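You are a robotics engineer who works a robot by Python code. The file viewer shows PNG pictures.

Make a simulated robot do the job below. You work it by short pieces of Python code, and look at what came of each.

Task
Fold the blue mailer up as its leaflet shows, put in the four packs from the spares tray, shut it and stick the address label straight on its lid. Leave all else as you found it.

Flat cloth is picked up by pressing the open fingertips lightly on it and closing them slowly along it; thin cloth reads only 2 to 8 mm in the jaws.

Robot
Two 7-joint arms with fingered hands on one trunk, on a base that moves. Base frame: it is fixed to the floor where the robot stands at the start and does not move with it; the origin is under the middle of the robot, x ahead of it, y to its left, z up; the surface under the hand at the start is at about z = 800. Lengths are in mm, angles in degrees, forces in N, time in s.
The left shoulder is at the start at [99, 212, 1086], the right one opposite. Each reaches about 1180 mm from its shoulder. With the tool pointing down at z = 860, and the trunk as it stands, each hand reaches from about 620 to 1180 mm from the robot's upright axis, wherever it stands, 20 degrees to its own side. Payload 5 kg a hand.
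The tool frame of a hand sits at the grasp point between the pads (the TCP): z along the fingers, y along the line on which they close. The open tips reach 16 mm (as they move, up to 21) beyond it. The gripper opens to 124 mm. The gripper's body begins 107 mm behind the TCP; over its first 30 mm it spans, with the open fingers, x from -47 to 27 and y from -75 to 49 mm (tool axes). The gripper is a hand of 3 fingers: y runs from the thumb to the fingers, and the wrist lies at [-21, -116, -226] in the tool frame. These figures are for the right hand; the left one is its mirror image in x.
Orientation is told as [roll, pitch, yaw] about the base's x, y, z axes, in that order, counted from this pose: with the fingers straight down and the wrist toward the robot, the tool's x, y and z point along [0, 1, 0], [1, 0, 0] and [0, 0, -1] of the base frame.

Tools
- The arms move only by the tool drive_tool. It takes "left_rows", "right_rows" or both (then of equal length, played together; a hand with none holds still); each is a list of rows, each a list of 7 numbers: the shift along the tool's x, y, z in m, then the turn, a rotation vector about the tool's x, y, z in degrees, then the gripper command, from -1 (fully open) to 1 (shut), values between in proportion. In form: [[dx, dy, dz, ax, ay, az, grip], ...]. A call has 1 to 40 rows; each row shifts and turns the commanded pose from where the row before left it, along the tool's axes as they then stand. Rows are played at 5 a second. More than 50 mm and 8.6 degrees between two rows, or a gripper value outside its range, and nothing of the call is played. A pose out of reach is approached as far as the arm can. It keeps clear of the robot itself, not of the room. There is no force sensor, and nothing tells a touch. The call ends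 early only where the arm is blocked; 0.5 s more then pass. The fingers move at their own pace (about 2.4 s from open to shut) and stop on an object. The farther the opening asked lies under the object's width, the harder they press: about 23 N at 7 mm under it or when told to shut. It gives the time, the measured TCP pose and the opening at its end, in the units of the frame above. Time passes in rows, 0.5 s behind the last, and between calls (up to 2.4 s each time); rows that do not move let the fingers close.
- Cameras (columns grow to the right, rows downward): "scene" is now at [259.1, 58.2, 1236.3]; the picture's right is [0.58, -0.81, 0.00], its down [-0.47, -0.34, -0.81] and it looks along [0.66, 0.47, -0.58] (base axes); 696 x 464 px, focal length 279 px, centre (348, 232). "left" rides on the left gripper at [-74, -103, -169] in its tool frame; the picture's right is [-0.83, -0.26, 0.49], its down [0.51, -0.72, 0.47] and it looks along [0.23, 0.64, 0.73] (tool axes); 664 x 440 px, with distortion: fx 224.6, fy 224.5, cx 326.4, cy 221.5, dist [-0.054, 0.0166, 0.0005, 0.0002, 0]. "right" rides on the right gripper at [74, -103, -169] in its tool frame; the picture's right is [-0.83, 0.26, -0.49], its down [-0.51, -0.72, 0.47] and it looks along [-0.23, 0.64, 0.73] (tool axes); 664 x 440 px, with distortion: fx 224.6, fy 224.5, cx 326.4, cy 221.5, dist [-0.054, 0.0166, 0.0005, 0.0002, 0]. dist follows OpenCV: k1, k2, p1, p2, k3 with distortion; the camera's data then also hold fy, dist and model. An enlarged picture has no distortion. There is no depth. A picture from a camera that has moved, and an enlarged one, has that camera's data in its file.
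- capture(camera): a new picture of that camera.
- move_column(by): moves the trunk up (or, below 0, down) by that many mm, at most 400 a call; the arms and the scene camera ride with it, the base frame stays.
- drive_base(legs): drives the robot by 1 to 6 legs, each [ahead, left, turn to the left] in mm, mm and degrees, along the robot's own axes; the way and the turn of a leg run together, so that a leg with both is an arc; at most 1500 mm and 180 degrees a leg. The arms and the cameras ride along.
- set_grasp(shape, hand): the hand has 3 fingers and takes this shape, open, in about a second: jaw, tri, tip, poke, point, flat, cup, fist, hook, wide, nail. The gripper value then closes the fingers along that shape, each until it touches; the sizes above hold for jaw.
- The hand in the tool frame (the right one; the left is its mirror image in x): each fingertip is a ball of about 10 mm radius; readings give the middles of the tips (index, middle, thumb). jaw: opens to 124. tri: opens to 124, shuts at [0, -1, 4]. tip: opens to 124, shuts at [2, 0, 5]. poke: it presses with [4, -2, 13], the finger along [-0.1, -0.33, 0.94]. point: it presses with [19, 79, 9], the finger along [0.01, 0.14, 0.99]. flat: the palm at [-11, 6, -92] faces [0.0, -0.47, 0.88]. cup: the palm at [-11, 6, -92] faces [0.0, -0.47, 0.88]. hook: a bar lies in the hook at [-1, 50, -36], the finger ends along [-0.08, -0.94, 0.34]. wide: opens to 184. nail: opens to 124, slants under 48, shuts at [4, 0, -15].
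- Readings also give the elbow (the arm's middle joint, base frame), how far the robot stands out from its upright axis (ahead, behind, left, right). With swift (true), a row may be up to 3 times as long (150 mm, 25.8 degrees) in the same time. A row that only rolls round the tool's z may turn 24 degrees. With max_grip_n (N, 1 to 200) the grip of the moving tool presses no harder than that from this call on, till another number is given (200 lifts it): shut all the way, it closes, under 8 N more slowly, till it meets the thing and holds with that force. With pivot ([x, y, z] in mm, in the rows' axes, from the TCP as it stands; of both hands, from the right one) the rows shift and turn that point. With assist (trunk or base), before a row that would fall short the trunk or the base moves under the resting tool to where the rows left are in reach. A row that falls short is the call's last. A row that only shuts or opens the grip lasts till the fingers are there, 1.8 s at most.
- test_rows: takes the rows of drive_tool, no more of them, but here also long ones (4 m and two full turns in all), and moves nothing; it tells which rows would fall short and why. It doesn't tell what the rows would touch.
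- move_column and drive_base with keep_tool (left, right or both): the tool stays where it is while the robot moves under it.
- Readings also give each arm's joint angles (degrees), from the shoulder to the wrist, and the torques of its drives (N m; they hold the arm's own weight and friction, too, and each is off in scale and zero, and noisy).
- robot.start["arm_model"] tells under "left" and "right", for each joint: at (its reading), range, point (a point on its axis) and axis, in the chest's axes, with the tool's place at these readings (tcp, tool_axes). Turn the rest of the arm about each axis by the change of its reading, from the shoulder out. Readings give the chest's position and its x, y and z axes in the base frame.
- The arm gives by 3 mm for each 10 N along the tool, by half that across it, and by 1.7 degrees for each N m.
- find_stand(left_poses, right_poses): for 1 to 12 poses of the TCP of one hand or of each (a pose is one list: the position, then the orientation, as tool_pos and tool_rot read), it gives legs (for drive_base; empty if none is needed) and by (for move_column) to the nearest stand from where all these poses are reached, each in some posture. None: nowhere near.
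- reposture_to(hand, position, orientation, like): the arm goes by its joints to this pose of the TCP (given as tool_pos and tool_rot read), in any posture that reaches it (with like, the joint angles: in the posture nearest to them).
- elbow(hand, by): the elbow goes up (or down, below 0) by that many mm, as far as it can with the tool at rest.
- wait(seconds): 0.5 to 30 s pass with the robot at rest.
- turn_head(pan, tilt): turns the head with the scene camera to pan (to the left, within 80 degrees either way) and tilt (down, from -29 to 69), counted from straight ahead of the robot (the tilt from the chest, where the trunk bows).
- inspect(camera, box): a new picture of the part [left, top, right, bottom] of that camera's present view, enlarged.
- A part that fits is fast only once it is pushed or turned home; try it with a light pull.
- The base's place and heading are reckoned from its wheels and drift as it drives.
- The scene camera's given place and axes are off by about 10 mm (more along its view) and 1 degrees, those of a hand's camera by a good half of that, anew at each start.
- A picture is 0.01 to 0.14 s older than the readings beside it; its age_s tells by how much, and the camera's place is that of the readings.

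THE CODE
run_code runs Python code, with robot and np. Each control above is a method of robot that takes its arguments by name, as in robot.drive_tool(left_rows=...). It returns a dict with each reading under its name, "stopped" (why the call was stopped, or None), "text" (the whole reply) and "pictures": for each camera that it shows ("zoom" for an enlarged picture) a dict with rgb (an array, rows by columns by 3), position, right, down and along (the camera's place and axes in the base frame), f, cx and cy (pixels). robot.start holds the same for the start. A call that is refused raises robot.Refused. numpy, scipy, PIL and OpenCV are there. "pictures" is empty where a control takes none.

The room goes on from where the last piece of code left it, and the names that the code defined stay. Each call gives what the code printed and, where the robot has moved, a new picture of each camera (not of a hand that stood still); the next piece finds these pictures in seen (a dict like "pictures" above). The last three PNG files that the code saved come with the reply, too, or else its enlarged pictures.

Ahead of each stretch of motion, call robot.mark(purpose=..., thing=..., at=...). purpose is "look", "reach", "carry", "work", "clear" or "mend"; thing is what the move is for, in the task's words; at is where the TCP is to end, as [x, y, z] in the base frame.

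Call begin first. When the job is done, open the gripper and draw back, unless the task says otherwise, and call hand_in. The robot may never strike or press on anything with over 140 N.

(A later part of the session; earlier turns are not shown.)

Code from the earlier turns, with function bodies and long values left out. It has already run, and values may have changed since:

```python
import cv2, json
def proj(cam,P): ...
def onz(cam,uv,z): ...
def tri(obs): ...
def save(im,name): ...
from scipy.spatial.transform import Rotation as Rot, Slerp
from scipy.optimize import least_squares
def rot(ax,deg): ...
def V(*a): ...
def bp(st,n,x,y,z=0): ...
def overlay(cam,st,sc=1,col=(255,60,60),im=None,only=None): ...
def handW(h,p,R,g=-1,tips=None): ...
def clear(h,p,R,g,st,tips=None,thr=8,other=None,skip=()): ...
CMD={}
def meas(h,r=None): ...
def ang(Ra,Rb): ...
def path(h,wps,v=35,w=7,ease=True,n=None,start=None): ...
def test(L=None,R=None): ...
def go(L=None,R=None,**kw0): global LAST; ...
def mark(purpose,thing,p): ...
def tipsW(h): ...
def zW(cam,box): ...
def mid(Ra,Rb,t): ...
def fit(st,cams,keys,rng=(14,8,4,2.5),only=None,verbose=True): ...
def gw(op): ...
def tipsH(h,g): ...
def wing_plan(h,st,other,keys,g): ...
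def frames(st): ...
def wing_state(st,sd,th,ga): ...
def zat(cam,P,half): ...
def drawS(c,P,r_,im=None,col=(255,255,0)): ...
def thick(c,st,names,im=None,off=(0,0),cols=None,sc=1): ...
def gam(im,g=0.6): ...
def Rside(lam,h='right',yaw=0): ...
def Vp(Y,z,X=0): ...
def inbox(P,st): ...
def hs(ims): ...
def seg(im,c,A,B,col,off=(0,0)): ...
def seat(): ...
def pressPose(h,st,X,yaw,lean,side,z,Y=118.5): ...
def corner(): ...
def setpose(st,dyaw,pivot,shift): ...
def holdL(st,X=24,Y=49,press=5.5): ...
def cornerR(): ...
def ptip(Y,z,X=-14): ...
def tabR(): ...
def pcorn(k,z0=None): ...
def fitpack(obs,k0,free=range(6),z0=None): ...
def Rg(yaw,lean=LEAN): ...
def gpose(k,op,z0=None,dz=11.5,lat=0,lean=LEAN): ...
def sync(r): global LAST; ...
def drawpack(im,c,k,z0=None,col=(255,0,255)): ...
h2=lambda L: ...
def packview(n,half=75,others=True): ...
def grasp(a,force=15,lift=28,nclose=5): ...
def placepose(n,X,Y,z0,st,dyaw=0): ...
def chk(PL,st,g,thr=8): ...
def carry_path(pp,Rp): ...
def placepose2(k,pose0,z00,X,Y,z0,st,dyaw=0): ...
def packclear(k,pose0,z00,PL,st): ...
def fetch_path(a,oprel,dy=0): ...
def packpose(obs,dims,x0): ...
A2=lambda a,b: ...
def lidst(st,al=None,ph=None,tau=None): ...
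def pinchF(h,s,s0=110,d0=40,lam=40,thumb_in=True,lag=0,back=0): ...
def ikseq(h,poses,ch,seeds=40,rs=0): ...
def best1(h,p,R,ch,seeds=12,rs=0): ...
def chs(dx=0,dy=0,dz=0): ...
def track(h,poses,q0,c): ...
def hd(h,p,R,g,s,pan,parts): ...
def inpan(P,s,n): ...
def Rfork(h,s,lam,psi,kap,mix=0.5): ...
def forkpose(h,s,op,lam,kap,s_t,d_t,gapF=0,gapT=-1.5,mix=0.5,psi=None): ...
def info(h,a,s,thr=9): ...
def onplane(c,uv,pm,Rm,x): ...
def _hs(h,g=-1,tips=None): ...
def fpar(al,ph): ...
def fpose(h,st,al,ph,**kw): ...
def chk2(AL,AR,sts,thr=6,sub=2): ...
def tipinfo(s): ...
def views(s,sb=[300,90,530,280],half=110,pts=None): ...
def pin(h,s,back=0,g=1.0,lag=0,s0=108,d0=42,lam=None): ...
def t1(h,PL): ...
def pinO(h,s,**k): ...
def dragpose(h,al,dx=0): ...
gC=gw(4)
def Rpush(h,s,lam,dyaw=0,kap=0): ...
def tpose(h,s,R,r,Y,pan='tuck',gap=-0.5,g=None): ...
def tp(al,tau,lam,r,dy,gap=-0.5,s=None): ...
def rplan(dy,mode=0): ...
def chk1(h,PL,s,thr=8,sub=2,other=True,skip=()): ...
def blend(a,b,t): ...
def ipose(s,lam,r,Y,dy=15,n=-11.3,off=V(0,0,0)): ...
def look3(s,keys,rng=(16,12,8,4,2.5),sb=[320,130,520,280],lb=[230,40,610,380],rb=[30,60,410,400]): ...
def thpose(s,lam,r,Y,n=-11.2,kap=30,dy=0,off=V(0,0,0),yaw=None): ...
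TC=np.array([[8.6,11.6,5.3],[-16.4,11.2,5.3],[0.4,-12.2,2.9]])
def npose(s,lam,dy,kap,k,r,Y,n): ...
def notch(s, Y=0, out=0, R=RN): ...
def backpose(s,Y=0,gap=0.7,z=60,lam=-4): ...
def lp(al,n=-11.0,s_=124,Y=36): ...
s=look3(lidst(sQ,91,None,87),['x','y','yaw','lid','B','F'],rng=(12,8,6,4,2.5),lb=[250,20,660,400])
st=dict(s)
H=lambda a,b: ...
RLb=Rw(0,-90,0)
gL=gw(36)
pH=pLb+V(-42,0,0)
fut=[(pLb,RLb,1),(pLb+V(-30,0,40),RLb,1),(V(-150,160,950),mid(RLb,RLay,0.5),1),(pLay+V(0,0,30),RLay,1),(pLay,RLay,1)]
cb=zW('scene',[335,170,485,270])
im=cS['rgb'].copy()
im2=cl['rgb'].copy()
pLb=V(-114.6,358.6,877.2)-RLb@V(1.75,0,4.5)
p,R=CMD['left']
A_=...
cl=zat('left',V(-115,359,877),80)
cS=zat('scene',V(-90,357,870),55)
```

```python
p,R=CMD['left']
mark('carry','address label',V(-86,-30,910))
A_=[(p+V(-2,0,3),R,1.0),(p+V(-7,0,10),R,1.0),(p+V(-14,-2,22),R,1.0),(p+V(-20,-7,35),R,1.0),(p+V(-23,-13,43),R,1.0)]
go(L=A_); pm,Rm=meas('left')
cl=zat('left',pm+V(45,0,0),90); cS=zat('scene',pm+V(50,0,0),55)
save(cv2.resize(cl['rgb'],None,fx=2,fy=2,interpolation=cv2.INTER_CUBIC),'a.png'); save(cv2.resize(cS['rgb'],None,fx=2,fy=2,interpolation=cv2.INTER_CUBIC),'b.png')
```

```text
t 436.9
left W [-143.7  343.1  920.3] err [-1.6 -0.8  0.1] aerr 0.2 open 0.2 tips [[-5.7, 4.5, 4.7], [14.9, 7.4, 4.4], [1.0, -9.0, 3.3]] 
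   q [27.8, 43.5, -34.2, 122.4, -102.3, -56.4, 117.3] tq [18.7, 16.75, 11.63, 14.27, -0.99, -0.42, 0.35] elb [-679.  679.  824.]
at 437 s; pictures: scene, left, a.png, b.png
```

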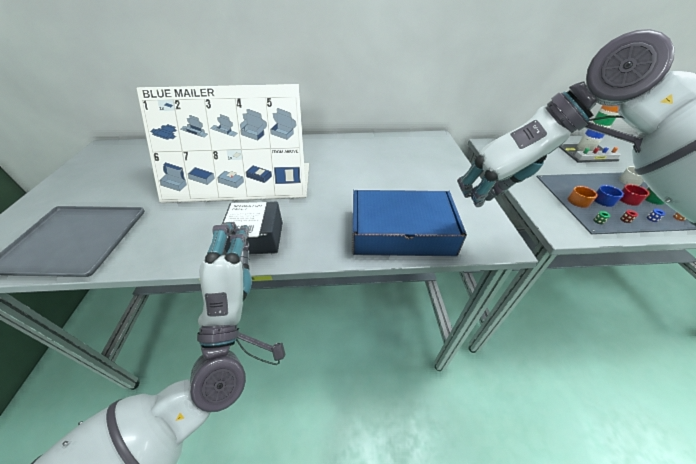

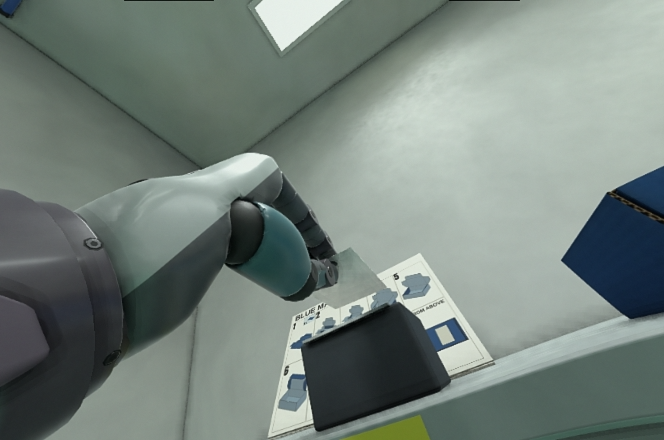

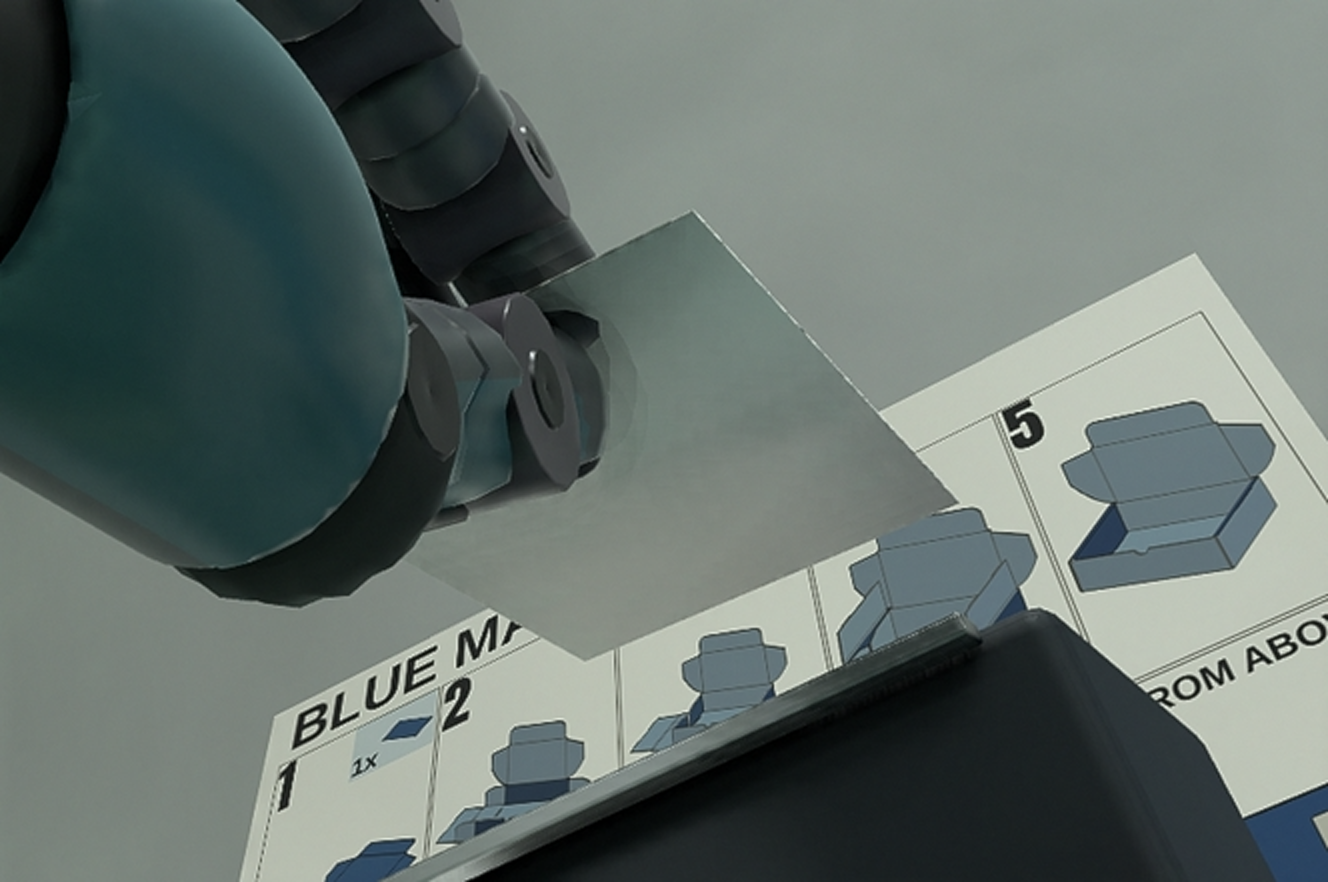

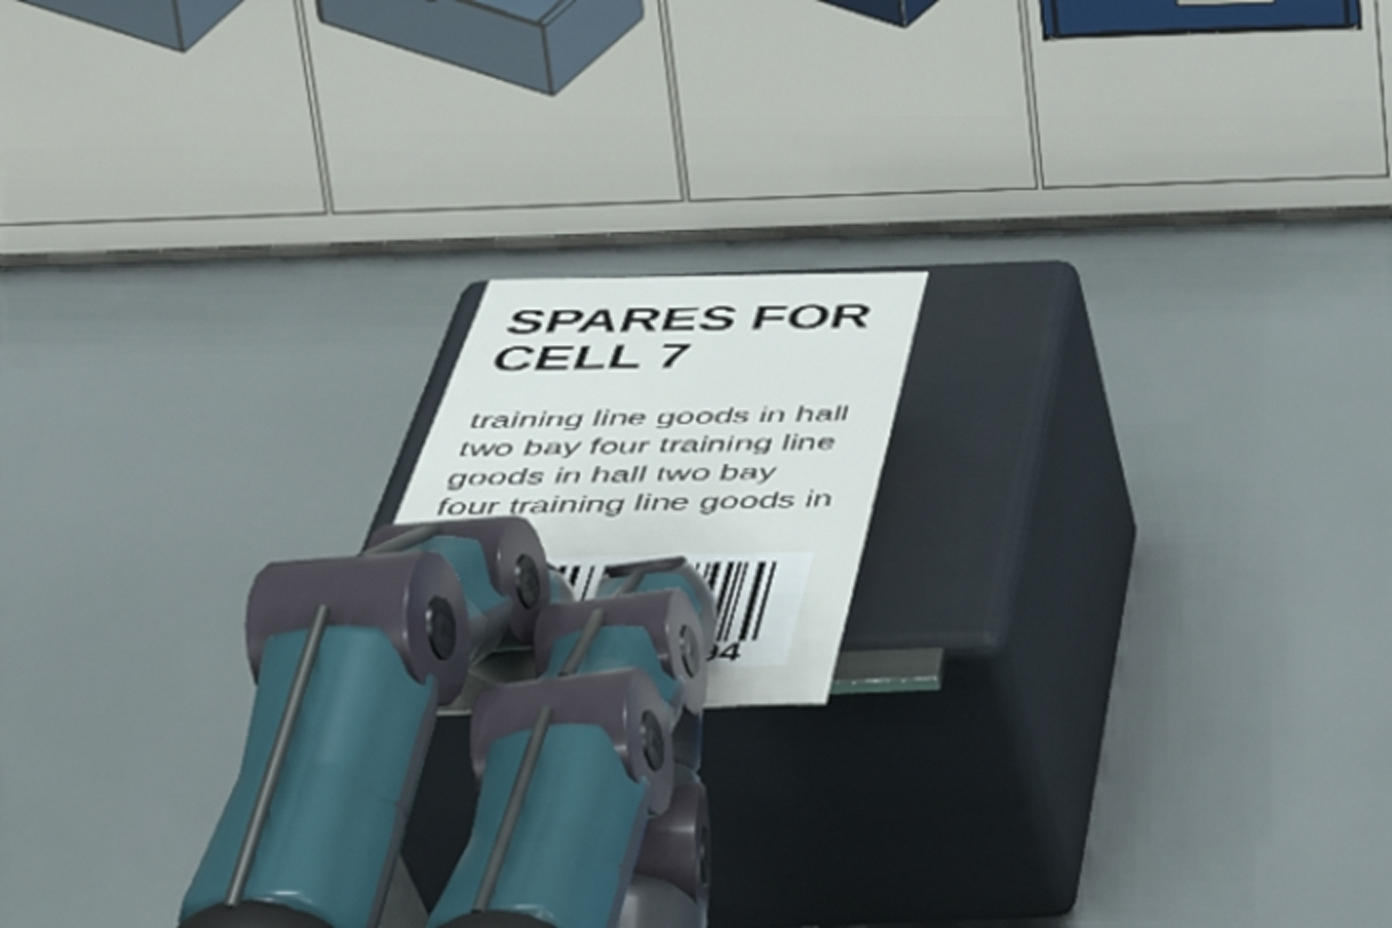

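```python
DL=V(113.5,75.9,0)
obs=[(cl,[((-1,-1,0),H(694,210)),((1,-1,0),H(959,503)),((1,1,0),H(586,661))]),(cS,[((1,1,0),H(488,280)),((1,-1,0),H(929,271)),((-1,-1,0),H(828,704))])]
def labfit(obs,x0):
    def f(x):
        Rk=Rot.from_rotvec(x[3:6]).as_matrix(); r=[]
        for c,lst in obs:
            sc=np.linalg.norm(x[:3]-c['position'])/c['f']
            for s_,uv in lst: r+=list((np.ravel(proj(c,x[:3]+Rk@(np.array(s_)*DL/2)))-uv)*sc)
        return np.array(r)
    s=least_squares(f,x0); return s.x[:3],Rot.from_rotvec(s.x[3:]).as_matrix(),np.sqrt(np.mean(s.fun**2))
pl,Rl,e=labfit(obs,np.r_[pm+V(50,0,0),0,0,0]); print(pl.round(1),Rot.from_matrix(Rl).as_euler('xyz',degrees=True).round(1),e)
LH=((pl-pm)@Rm,Rm.T@Rl); print(LH[0].round(1)); print(((tipsW('left')-pl)@Rl).round(1))
for a,b in ((H(694,210),H(828,704)),(H(959,503),H(929,271)),(H(586,661),H(488,280))): print(tri([(cl,a),(cS,b)]))
c=zW('scene',[212,143,312,200]); save(cv2.resize(c['rgb'],None,fx=2,fy=2,interpolation=cv2.INTER_CUBIC),'a.png')
```

```text
[-94.3 351.  917.7] [2.4 3.1 2. ] 0.33952314920499005
[ 7.8 -2.6 49.5]
[[-45.5 -11.9   5.1]
 [-45.3   8.8   7.3]
 [-46.   -5.7  -8.7]]
(array([-150.22,  310.99,  919.16]), [np.float64(0.24908534529206744), np.float64(0.24908534529183926)])
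(array([-35.55, 315.1 , 912.99]), [np.float64(0.3060992802026713), np.float64(0.30609928020265315)])
(array([-38.21, 391.29, 916.1 ]), [np.float64(0.0982394485033656), np.float64(0.09823944850330207)])
at 437 s; pictures: a.png
```

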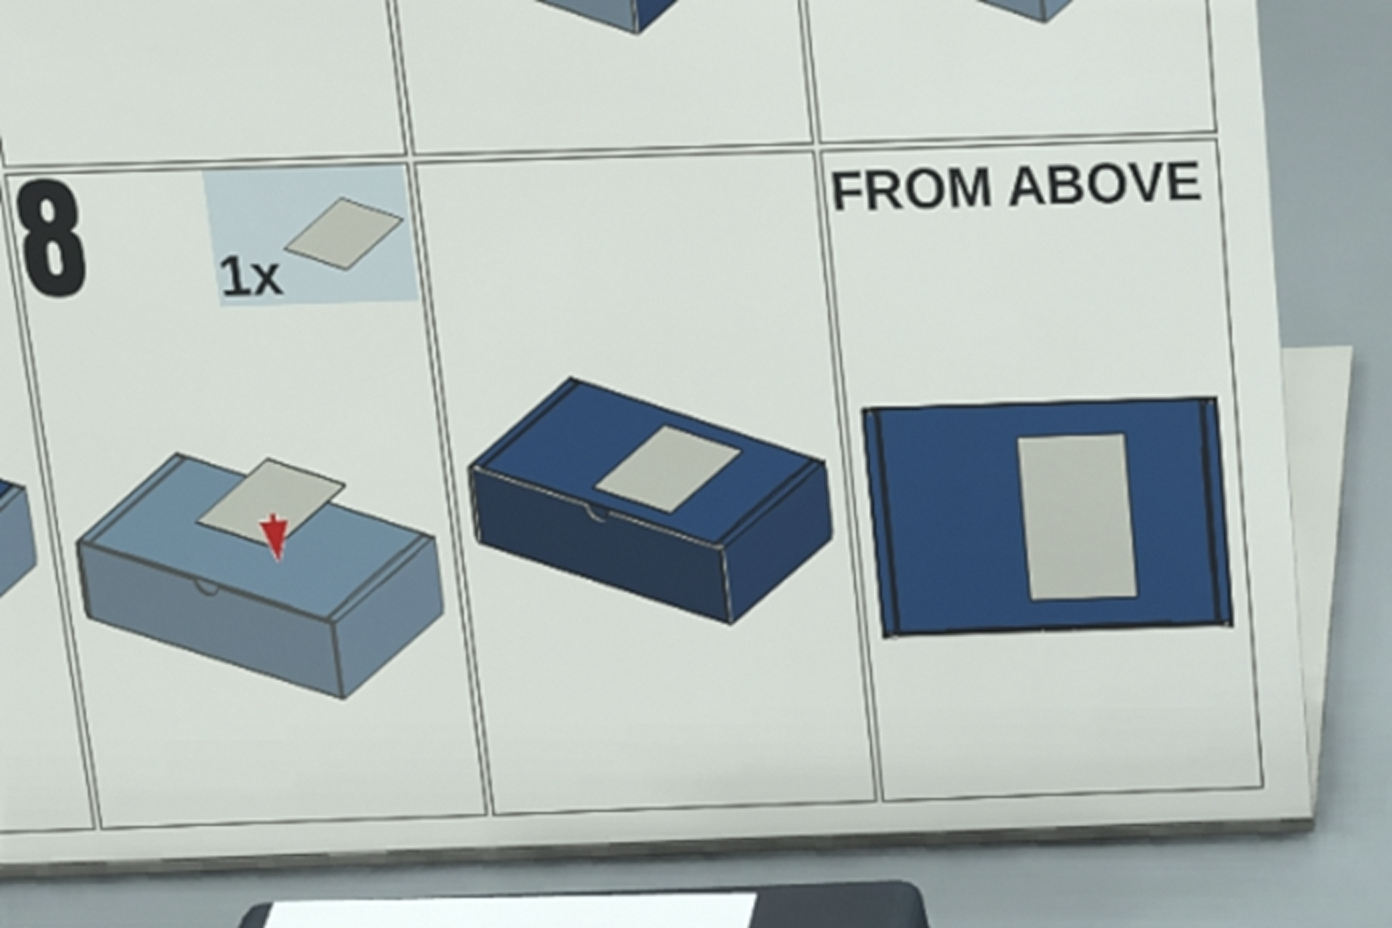

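```python
Hm=cv2.getPerspectiveTransform(np.float32([(864,409),(1215,398),(1231,625),(885,636)]),np.float32([(80.2,124.6),(80.2,-124.6),(-80.2,-124.6),(-80.2,124.6)]))
q=cv2.perspectiveTransform(np.float32([[(1017,437),(1125,433),(1138,596),(1031,601)]]),Hm)[0]; print(q.round(1),q.mean(0))
cs_=zW('scene',[335,170,485,270]); cr=zat('right',V(-36,-8,860),130); cl2=zat('left',V(-36,20,850),100)
s=fit(st,[cs_,cr,cl2],['x','y','yaw','lid','B','F'],rng=(8,6,4,2.5)); s1=fit(st,[cs_],['x','y','yaw','lid','B','F'],rng=(8,6,4,2.5))
save(cv2.resize(overlay(cs_,s),None,fx=2,fy=2,interpolation=cv2.INTER_CUBIC),'a.png'); save(hs([overlay(cr,s),overlay(cl2,s)]),'b.png'); save(cv2.resize(cs_['rgb'],None,fx=2,fy=2,interpolation=cv2.INTER_CUBIC),'c.png')
```

```text
[[ 57.4  17.9]
 [ 57.8 -58.9]
 [-57.4 -59.3]
 [-58.5  17.7]] [ -0.19 -20.66]
Traceback (most recent call last):
  File "code256", line 4, in <module>
    cs_=zW('scene',[335,170,485,270]); cr=zat('right',V(-36,-8,860),130); cl2=zat('left',V(-36,20,850),100)
                                                                              ~~~^^^^^^^^^^^^^^^^^^^^^^^^^^
  File "code101", line 7, in zat
    return zW(cam,[int(round(x)) for x in b])
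  File "code16", line 154, in zW
    def zW(cam,box): return camW(zoom(cam,box),cam)
                                 ~~~~^^^^^^^^^
  File "code2", line 2, in zoom
    r=robot.inspect(camera=cam, box=box)
Refused: 685 is not a number from 0 to 664
at 437 s; pictures: 1113_zoom.png, 1115_zoom.png
```

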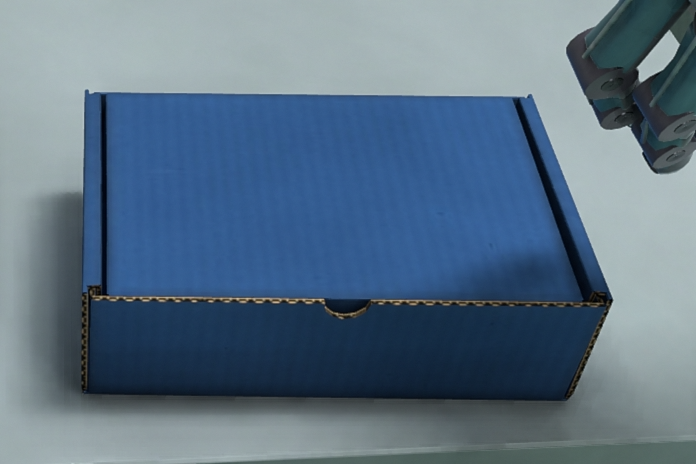

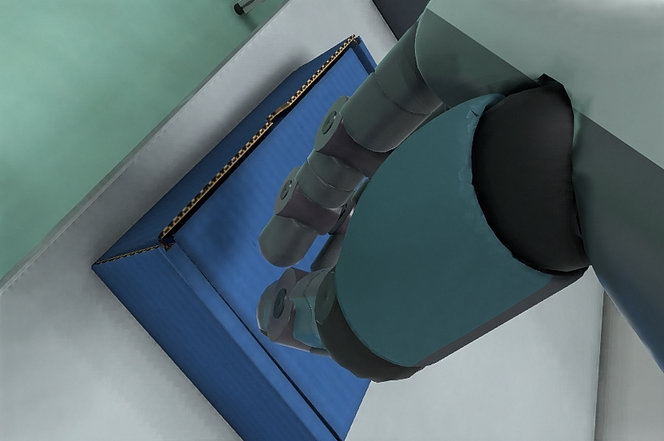

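```python
Hm=cv2.getPerspectiveTransform(np.float32([(571,431),(596,130),(754,126),(744,420)]),np.float32([(80.2,124.6),(80.2,-124.6),(-80.2,-124.6),(-80.2,124.6)]))
q=cv2.perspectiveTransform(np.float32([[(607,294),(611,206),(728,201),(724,288)]]),Hm)[0]; print(q.round(1),q.mean(0))
s=fit(st,[cs_,cr],['x','y','yaw','lid','B','F'],rng=(8,6,4,2.5)); s1=fit(st,[cs_],['x','y','yaw','lid','B','F'],rng=(8,6,4,2.5))
save(cv2.resize(overlay(cs_,s),None,fx=2,fy=2,interpolation=cv2.INTER_CUBIC),'a.png'); save(overlay(cr,s),'b.png')
# lid back edge corners, front wall top corners from the scene picture
for nm,uv in (('lidBL',(106,93.5)),('lidBR',(514,98)),('FTL',(89,297)),('FTR',(607,303)),('notch',(347,300))): print(nm,inbox(onz(cs_,np.array(uv,float),877.5),s).round(1))
```

```text
[[ 56.8  17.6]
 [ 59.4 -56.7]
 [-56.5 -57.5]
 [-56.1  17.1]] [  0.9  -19.88]
{'x': -36.2, 'y': -7.4, 'yaw': -3.7, 'lid': 90.4, 'B': 91.6, 'F': 86.5} n 508 med 0.75
{'x': -38.4, 'y': -6.1, 'yaw': -3.9, 'lid': 93.0, 'B': 89.2, 'F': 88.0} n 270 med 0.56
lidBL [ 77.2 113.2  73.8]
lidBR [  76.3 -113.2   73.8]
FTL [-83.1 122.3  73.8]
FTR [ -83.3 -119.9   73.8]
notch [-83.2   1.3  73.8]
at 437 s; pictures: a.png, b.png
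```

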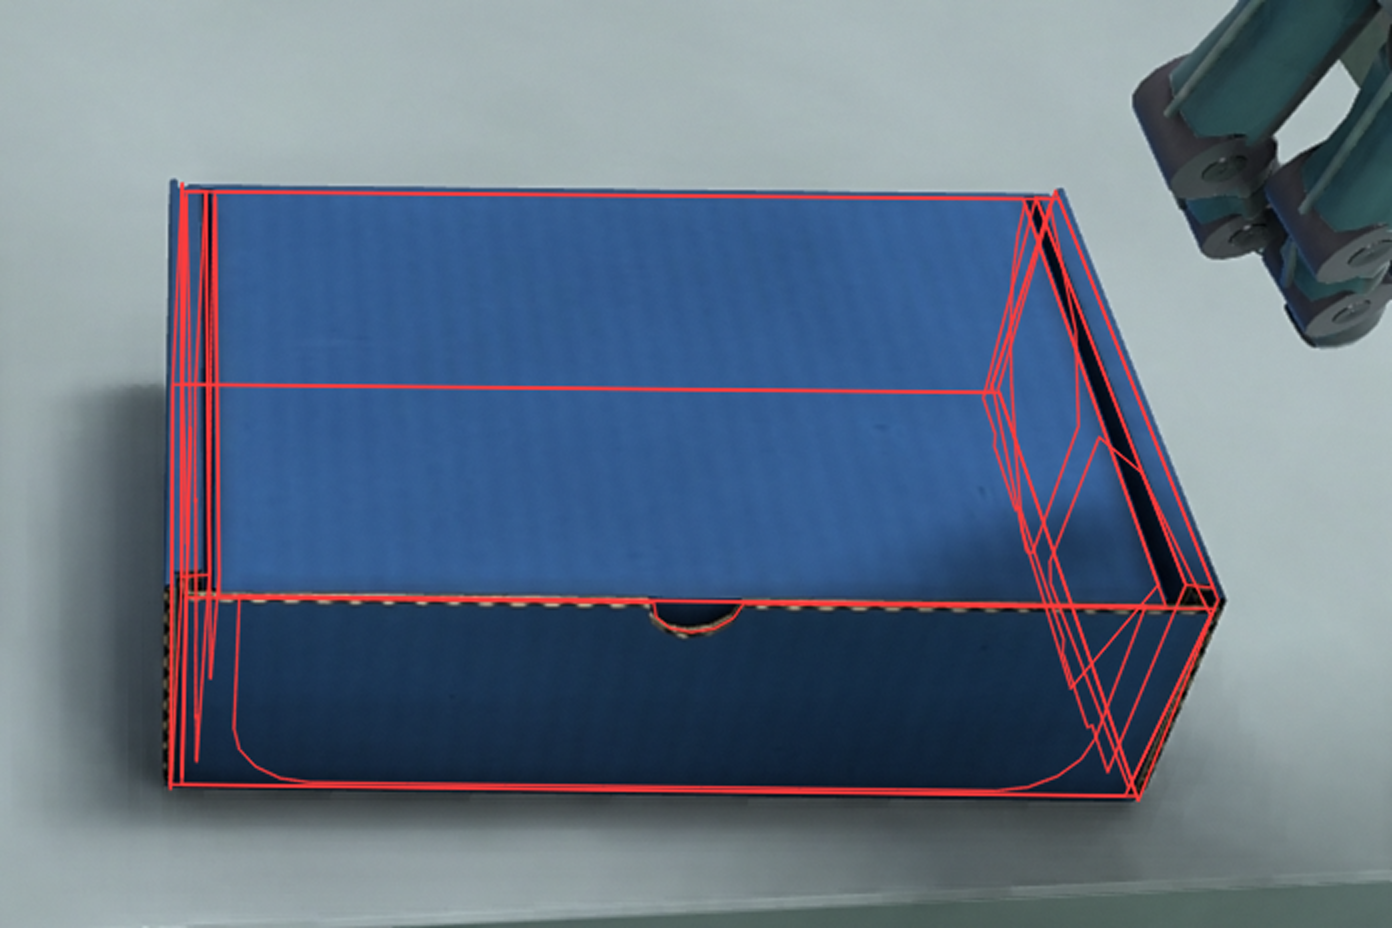

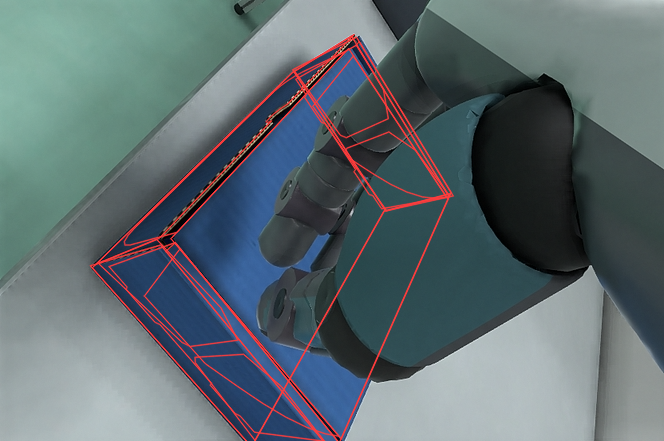

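```python
st=dict(s); st.update(x=-37.0,y=-6.8,yaw=-3.8,lid=91.2,B=90.7,F=87,tuck=86)
Rlid,_=frames(st)['lid']; RT_=np.c_[-Rlid[:,0],Rlid[:,1],-Rlid[:,2]]; cT=bp(st,'lid',151.2+77,-20.5,-1.45-0.3); print(cT.round(1),RT_.round(3))
def labpose(beta,up=0):
    far=cT+RT_[:,0]*DL[0]/2+V(0,0,up); Rb=RT_@rot('y',beta); return far-Rb[:,0]*DL[0]/2,Rb
def handfor(beta,up=0):
    c,Rb=labpose(beta,up); R=Rb@LH[1].T; return (c-R@LH[0],R,1.0)
TLr=np.array([[-6.5,4.8,4.7],[14.9,7.4,4.4],[0.7,-9.2,3.5]])
for b in (14,16,18,20): a=handfor(b); print(b,a[0].round(1),clear('left',*a,st,tips=TLr,thr=14),clear('left',a[0],a[1],gw(8),st,thr=8))
BETA=18; aLay=handfor(BETA); aHov=handfor(BETA,9); p,R=CMD['left']
AL=path('left',[(p+V(-8,-60,22),mid(R,aLay[1],0.12),1.0),(V(-135,130,958),mid(R,aLay[1],0.6),1.0),(aHov[0]+V(-6,22,22),mid(R,aLay[1],0.97),1.0),aHov],v=34,w=6)
cB,RB_=labpose(BETA); RA=Rpush('right',st,14,10,-4)
def anchor(up): return (cB+RB_@V(DL[0]/2-12,0,0.3+9.8)+V(0,0,up)-RA@TC[0],RA,gC)
pr,Rr=CMD['right']; aRh=anchor(38); aRh=(aRh[0]+V(4,-25,0),RA,gC)
AR=path('right',[((pr+aRh[0])/2+V(0,-15,10),mid(Rr,RA,0.5),gC),aRh],n=len(AL))
print(len(AL)); chk2(AL,AR,st,thr=12); print(clear('right',*anchor(0),st,thr=30,other=handW('left',*aLay)))
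test(L=AL+[aLay],R=AR+[anchor(0)])
```

```text
[-37.6 -27.3 875.4] [[ 1.    0.07 -0.03]
 [-0.07  1.    0.  ]
 [ 0.03  0.    1.  ]]
14 [-85.3 -30.4 899.8] ['thb-F:-12.0', 'thb-lid:-8.3', 'thb-tuck:-8.3'] ['thb-F:-10.8', 'thb-lid:-10.5', 'thb-tuck:-10.5']
16 [-84.4 -30.4 903.4] ['thb-F:-10.2', 'thb-lid:-3.8', 'thb-tuck:-3.8'] ['thb-F:-10.9', 'thb-lid:-6.6', 'thb-tuck:-6.6']
18 [-83.4 -30.5 907. ] ['thb-F:-5.7', 'thb-lid:0.9', 'thb-tuck:0.9'] ['thb-F:-7.9', 'thb-lid:-2.1', 'thb-tuck:-2.1']
20 [-82.3 -30.6 910.6] ['thb-F:-0.9', 'thb-lid:5.5', 'thb-tuck:5.5'] ['thb-F:-3.5', 'thb-lid:2.5', 'thb-tuck:2.5']
14
13.5 L ['thb-F:8.4'] R []
14.0 L ['thb-F:2.7', 'thb-lid:9.3', 'thb-tuck:9.3'] R []
['midtip-B:9.2', 'idxtip-lid:4.8']
every row is in reach
left fingertips at the last pose, as now bent (base frame): [[647.0, 108.0, 911.0], [643.0, 128.0, 912.0], [641.0, 113.0, 898.0]]
right fingertips at the last pose, as now bent (base frame): [[731.0, 132.0, 890.0], [754.0, 141.0, 896.0], [747.0, 113.0, 896.0]]
at 437 s; pictures: scene
```

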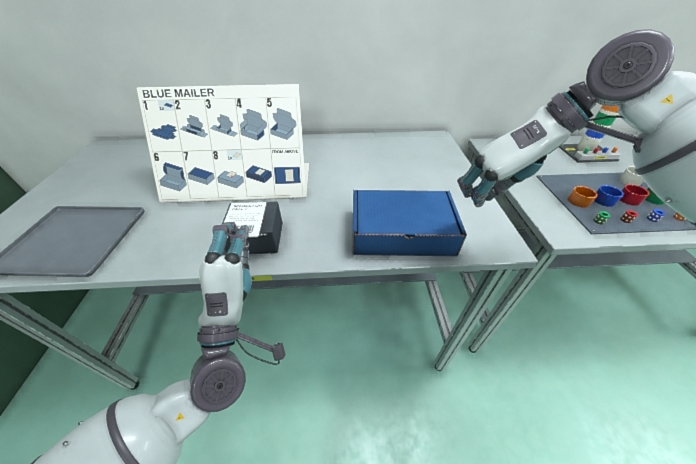

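```python
BETA=23; aLay=handfor(BETA); aHov=handfor(BETA,9); p,R=CMD['left']; print(clear('left',*aLay,st,tips=TLr,thr=14),clear('left',aLay[0],aLay[1],gw(8),st,thr=8))
AL=path('left',[(p+V(-8,-60,22),mid(R,aLay[1],0.12),1.0),(V(-135,130,962),mid(R,aLay[1],0.6),1.0),(aHov[0]+V(-6,22,22),mid(R,aLay[1],0.97),1.0),aHov],v=32,w=6)
# label clearance along the way
for a in AL:
    c=a[0]+a[1]@LH[0]; Rb=a[1]@LH[1]; C=np.array([c+Rb@V(i*DL[0]/2,j*DL[1]/2,0) for i in (1,-1) for j in (1,-1)]); print(round(C[:,2].min()),end=' ')
cB,RB_=labpose(BETA); aRh=anchor(36); aRh=(aRh[0]+V(6,-12,0),RA,gC)
AR=path('right',[((pr+aRh[0])/2+V(0,-15,10),mid(Rr,RA,0.5),gC),aRh],n=len(AL))
mark('carry','address label',aLay[0])
go(L=AL,R=AR); pm,Rm=meas('left')
cl=zat('left',pm+V(40,0,-15),100); cS=zW('scene',[345,165,485,265]); cr=zat('right',cT+V(10,0,10),110)
def drawlab(c,cen,Rb,im,col=(255,0,255)):
    C=[cen+Rb@V(i*DL[0]/2,j*DL[1]/2,0) for i,j in ((1,1),(1,-1),(-1,-1),(-1,1))]
    for i in range(4): seg(im,c,C[i],C[(i+1)%4],col)
    return im
cN=pm+Rm@LH[0]; RN_=Rm@LH[1]
save(cv2.resize(cS['rgb'],None,fx=2,fy=2,interpolation=cv2.INTER_CUBIC),'a.png')
save(hs([drawlab(cl,cN,RN_,cl['rgb'].copy()),drawlab(cr,cT,RT_,drawlab(cr,cN,RN_,cr['rgb'].copy()),(255,255,0))]),'b.png')
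save(cv2.resize(drawlab(cS,cT,RT_,drawlab(cS,cN,RN_,cS['rgb'].copy()),(255,255,0)),None,fx=2,fy=2,interpolation=cv2.INTER_CUBIC),'c.png')
```

```text
['thb-F:6.4', 'thb-lid:12.5', 'thb-tuck:12.5'] ['thb-F:3.7']
918 926 932 935 937 938 938 936 933 929 924 918 911 897 886 t 440.3
left W [-81.  -31.2 924.7] err [-0.5 -0.6 -0.1] aerr 0.4 open 0.2 tips [[-7.8, 4.6, 4.1], [16.6, 7.3, 4.3], [0.3, -9.2, 3.3]] 
   q [47.4, 3.8, -51.9, 108.2, -78.5, -52.2, 75.8] tq [28.58, -9.72, 6.81, 16.0, -1.1, 0.69, 0.36] elb [-550.  362.  731.]
right W [ 25.1 -52.8 933.4] err [-0.5 -0.1 -2. ] aerr 0.2 open 3.9 tips [[9.1, 10.8, 4.4], [-16.2, 12.8, 5.0], [0.1, -13.2, 4.0]] 
   q [93.2, 36.9, -46.4, 84.8, -94.0, 86.8, 115.4] tq [59.97, 7.71, 16.51, 9.92, 0.75, -1.45, -0.33] elb [-365. -338. 1024.]
at 440 s; pictures: scene, right, left, a.png, b.png, c.png
```

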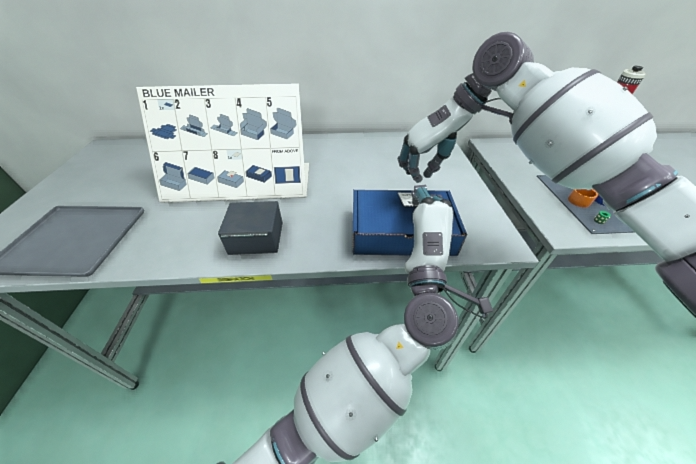

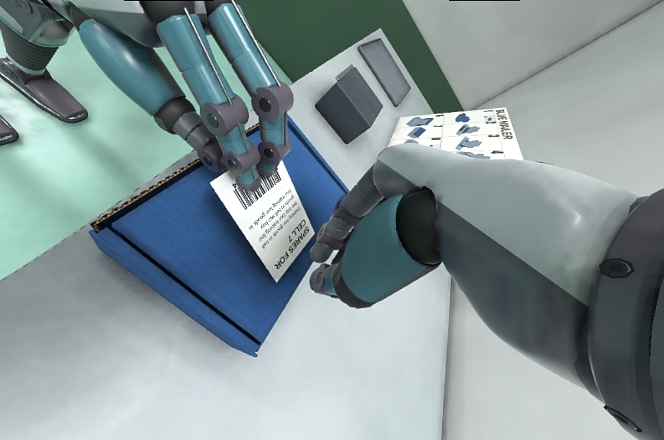

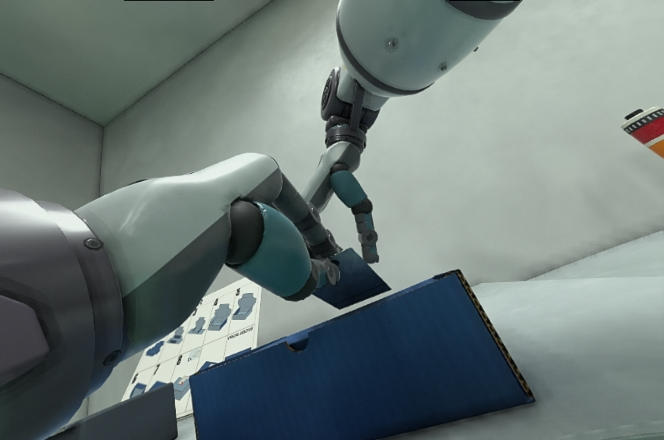

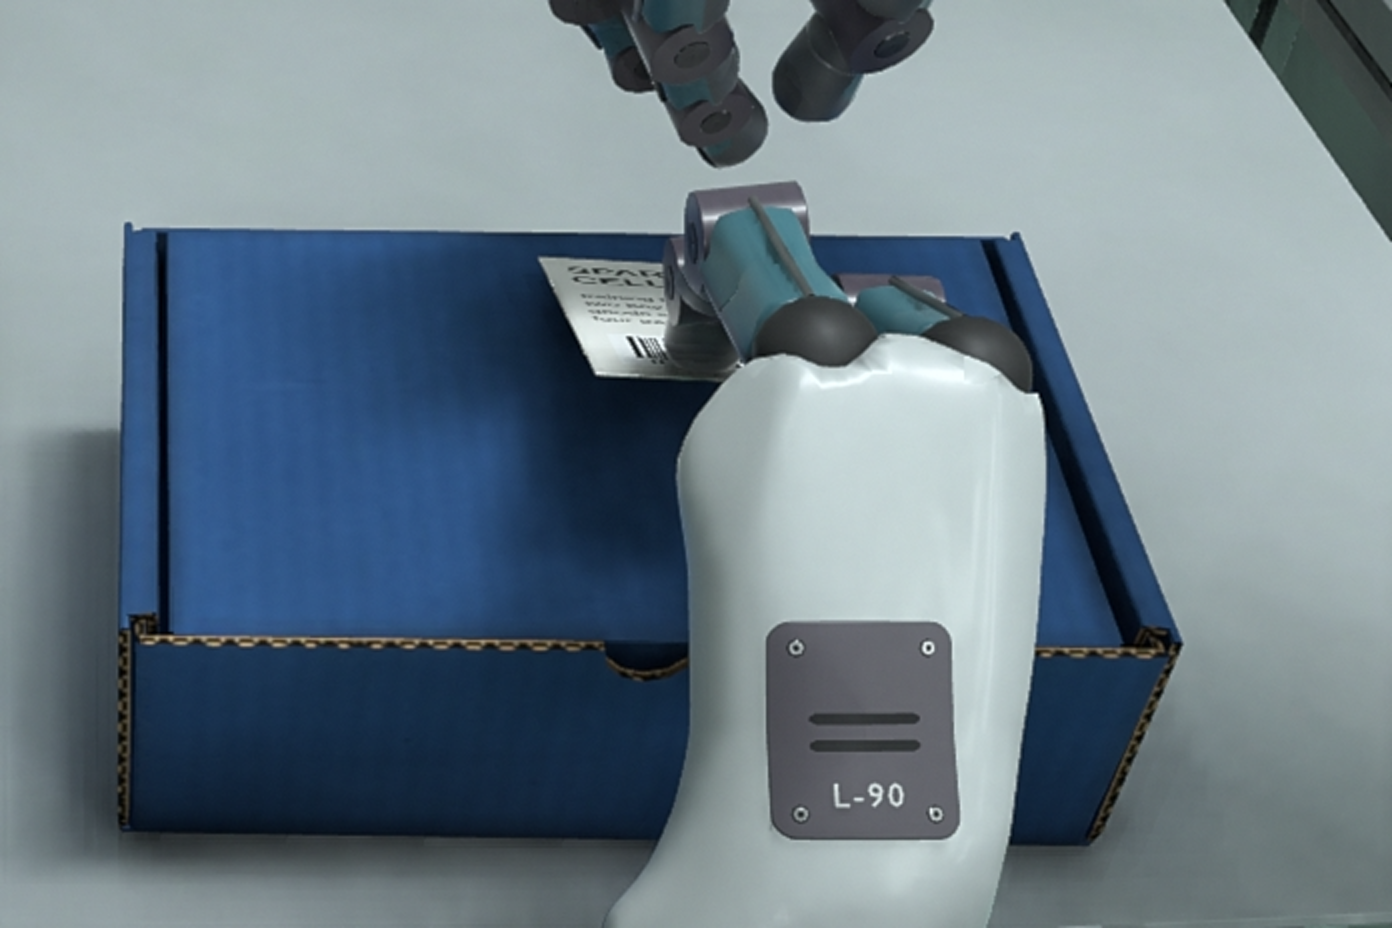

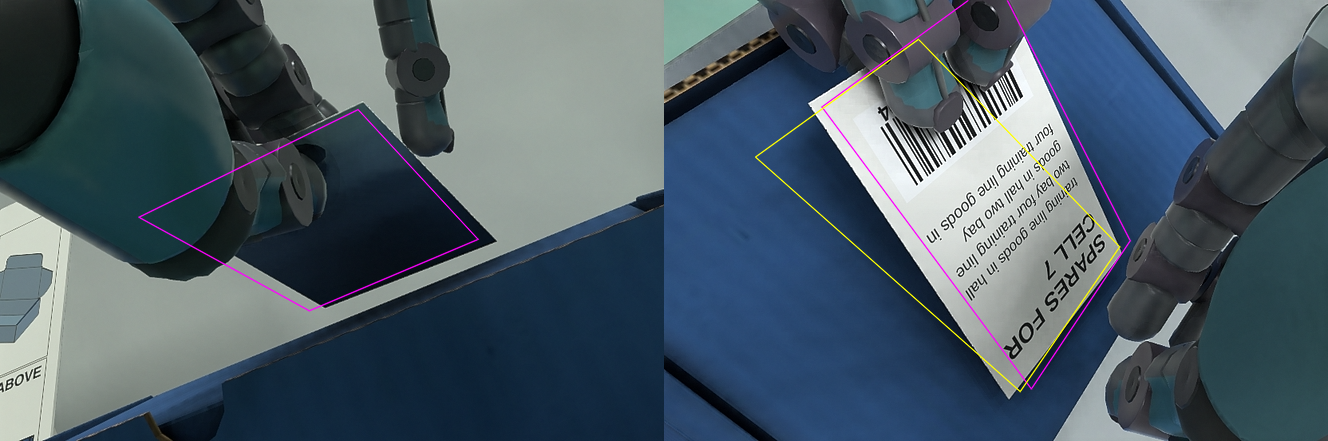

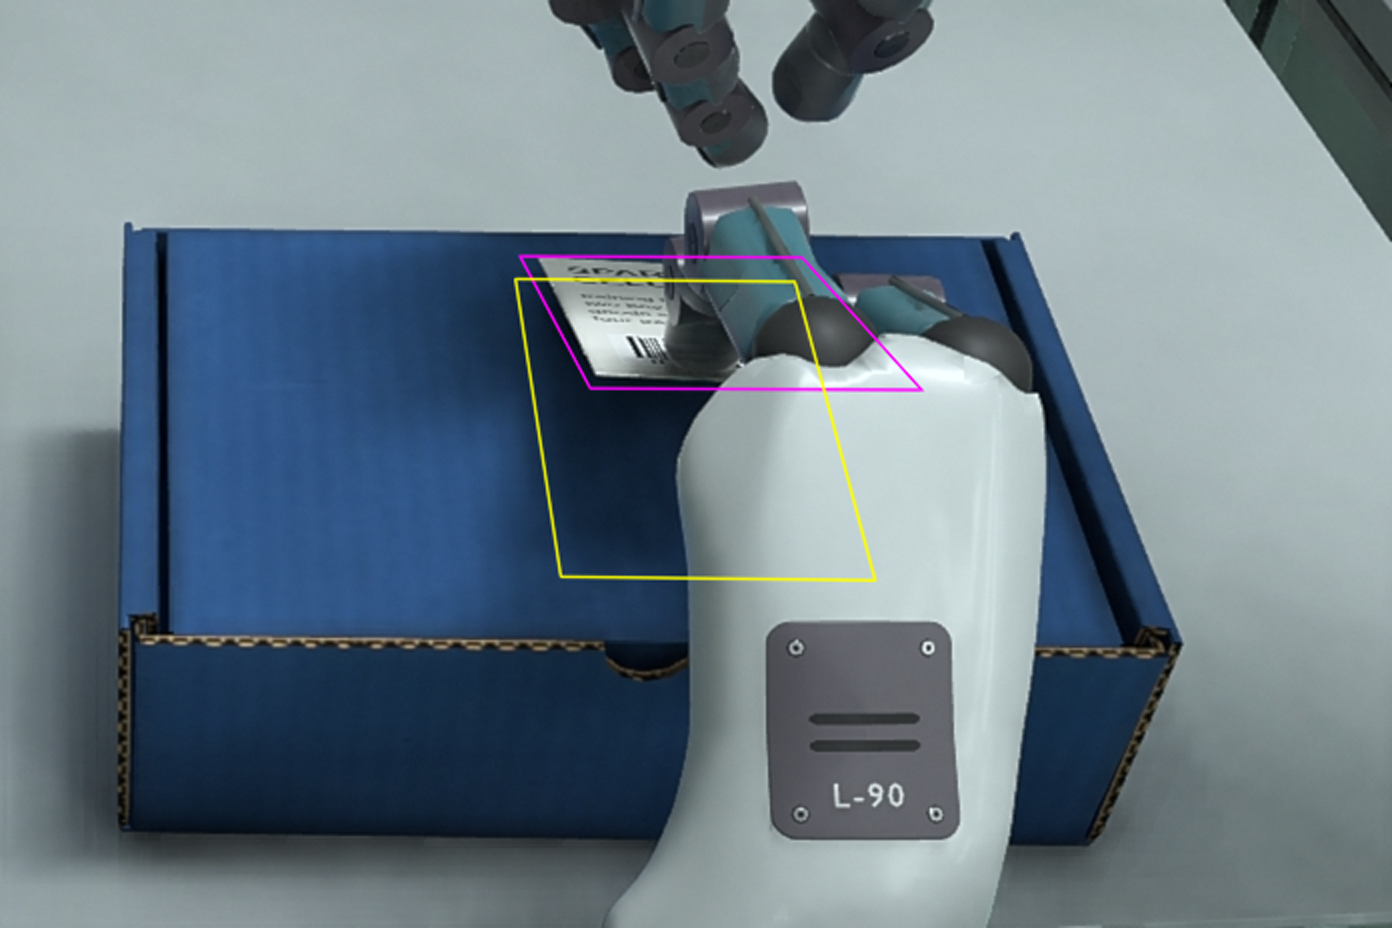

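```python
N_=lambda a,b:np.array([a,b],float)
obs=[(cl,[((-1,-1,0),N_(363,103)),((1,-1,0),N_(496,241)),((1,1,0),N_(325,308))]),(cr,[((-1,-1,0),N_(144,103)),((1,-1,0),N_(345,400)),((1,1,0),N_(457,252))]),(cS,[((1,1,0),H(538,257)),((-1,1,0),H(596,375))])]
pl,Rl,e=labfit(obs,np.r_[cN,Rot.from_matrix(RN_).as_rotvec()]); print(pl.round(1),e,'vs',cN.round(1),np.degrees(Rot.from_matrix(RN_.T@Rl).as_rotvec()).round(1))
print(((tipsW('left')-pl)@Rl).round(1))
cl2=zW('left',[170,240,560,440]); cr2=zW('right',[60,90,400,380])
s=fit(st,[cl2,cr2,cS],['x','y','yaw','lid','B','F'],rng=(8,6,4,2.5)); sR_=fit(st,[cr2],['x','y','yaw'],rng=(8,6,4,2.5)); sS_=fit(st,[cS],['x','y','yaw'],rng=(8,6,4,2.5))
for o_,nm in ((obs[1:2]+obs[:1],'hands'),(obs[1:],'right+scene')):
    p_,R_,e=labfit(o_,np.r_[pl,Rot.from_matrix(Rl).as_rotvec()]); print(nm,p_.round(1),Rot.from_matrix(R_).as_euler('xyz',degrees=True).round(1),round(e,2))
print(Rot.from_matrix(Rl).as_euler('xyz',degrees=True).round(1))
save(hs([drawlab(cl2,pl,Rl,overlay(cl2,s)),drawlab(cr2,pl,Rl,overlay(cr2,s))]),'a.png')
```

```text
[-35.6 -32.  906. ] 0.5419173416425569 vs [-34.4 -27.9 906.4] [ 2.5  1.8 -2.2]
[[-45.2 -11.3   5. ]
 [-45.4  13.2   5.7]
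 [-44.9  -4.3  -9.5]]
{'x': -38.5, 'y': -8.9, 'yaw': -3.9, 'lid': 93.4, 'B': 89.1, 'F': 88.5} n 429 med 0.74
{'x': -36.2, 'y': -9.6, 'yaw': -4.1} n 142 med 0.43
{'x': -37.2, 'y': -6.5, 'yaw': -4.0} n 177 med 0.54
hands [-35.9 -32.4 906. ] [ 1.1 23.2 -5.9] 0.21
right+scene [-35.5 -31.5 905.4] [ 2.1 23.  -6. ] 0.55
[ 1.4 23.2 -5.9]
at 440 s; pictures: a.png
```

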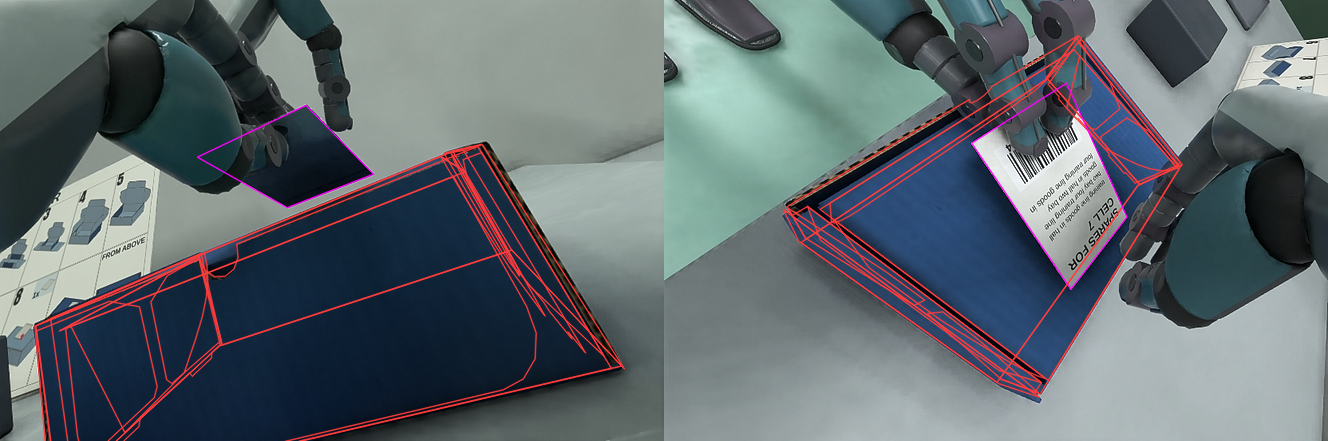

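```python
LH=((pl-pm)@Rm,Rm.T@Rl); st.update(x=-37.0,y=-8.3,yaw=-4.0)
Rlid,_=frames(st)['lid']; RT_=np.c_[-Rlid[:,0],Rlid[:,1],-Rlid[:,2]]; cT=bp(st,'lid',151.2+77,-20.5,-1.45-0.3)
a=handfor(BETA,-0.3); aLay=(a[0]+V(0.5,0.5,0),a[1],1.0); p,R=CMD['left']; print(aLay[0]-p,ang(R,aLay[1]),clear('left',*aLay,st,tips=TLr,thr=10))
AL=[(p+(aLay[0]-p)*V(0.7,0.7,0.25),mid(R,aLay[1],0.7),1.0),(p+(aLay[0]-p)*V(1,1,0.65),aLay[1],1.0),aLay]
cB,RB_=labpose(BETA); pr,Rr=CMD['right']; aA=anchor(-0.3)
AR=[(pr+(aA[0]-pr)*V(h_,h_,v_),RA,gC) for h_,v_ in ((0.3,0.12),(0.7,0.36),(0.95,0.62),(1,0.82),(1,0.94),(1,1))]
go(L=AL,R=AR); pm,Rm=meas('left')
cl=zat('left',pm+V(40,0,-15),100); cS=zW('scene',[345,165,485,265]); cr=zat('right',cT+V(10,0,10),130)
print(((tipsW('right')-cB)@RB_).round(1))
save(hs([drawlab(cl,cB,RB_,cl['rgb'].copy()),drawlab(cr,cT,RT_,drawlab(cr,cB,RB_,cr['rgb'].copy()),(255,255,0))]),'b.png')
save(drawlab(cS,cT,RT_,drawlab(cS,cB,RB_,cS['rgb'].copy()),(255,255,0)),'c.png')
```

```text
[  1.07   1.36 -10.32] 3.6641567212272226 ['thb-F:3.8', 'thb-lid:9.9', 'thb-tuck:9.9']
t 441.9
left W [-78.8 -28.2 913.9] err [ 0.6  1.1 -0.6] aerr 0.4 open 0.2 tips [[-7.8, 4.6, 4.1], [16.6, 7.3, 4.3], [0.3, -9.2, 3.3]] 
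   q [47.0, 3.1, -52.4, 105.6, -84.1, -54.3, 80.9] tq [29.01, -11.17, 6.54, 15.65, -1.17, 0.46, 0.47] elb [-550.  356.  728.]
right W [ 19.1 -42.4 899.1] err [-0.4 -0.1  0. ] aerr 0.2 open 3.9 tips [[9.1, 10.8, 4.4], [-16.2, 12.8, 5.0], [0.1, -13.2, 4.0]] 
   q [90.6, 36.8, -47.2, 85.8, -95.3, 84.2, 115.3] tq [57.06, 7.6, 14.38, 6.88, 0.44, -0.68, -0.42] elb [-378. -337. 1004.]
[[ 43.6  -0.9  10.3]
 [ 64.3   5.5  23.6]
 [ 53.3 -22.8  19.4]]
at 442 s; pictures: scene, right, left, b.png, c.png
```

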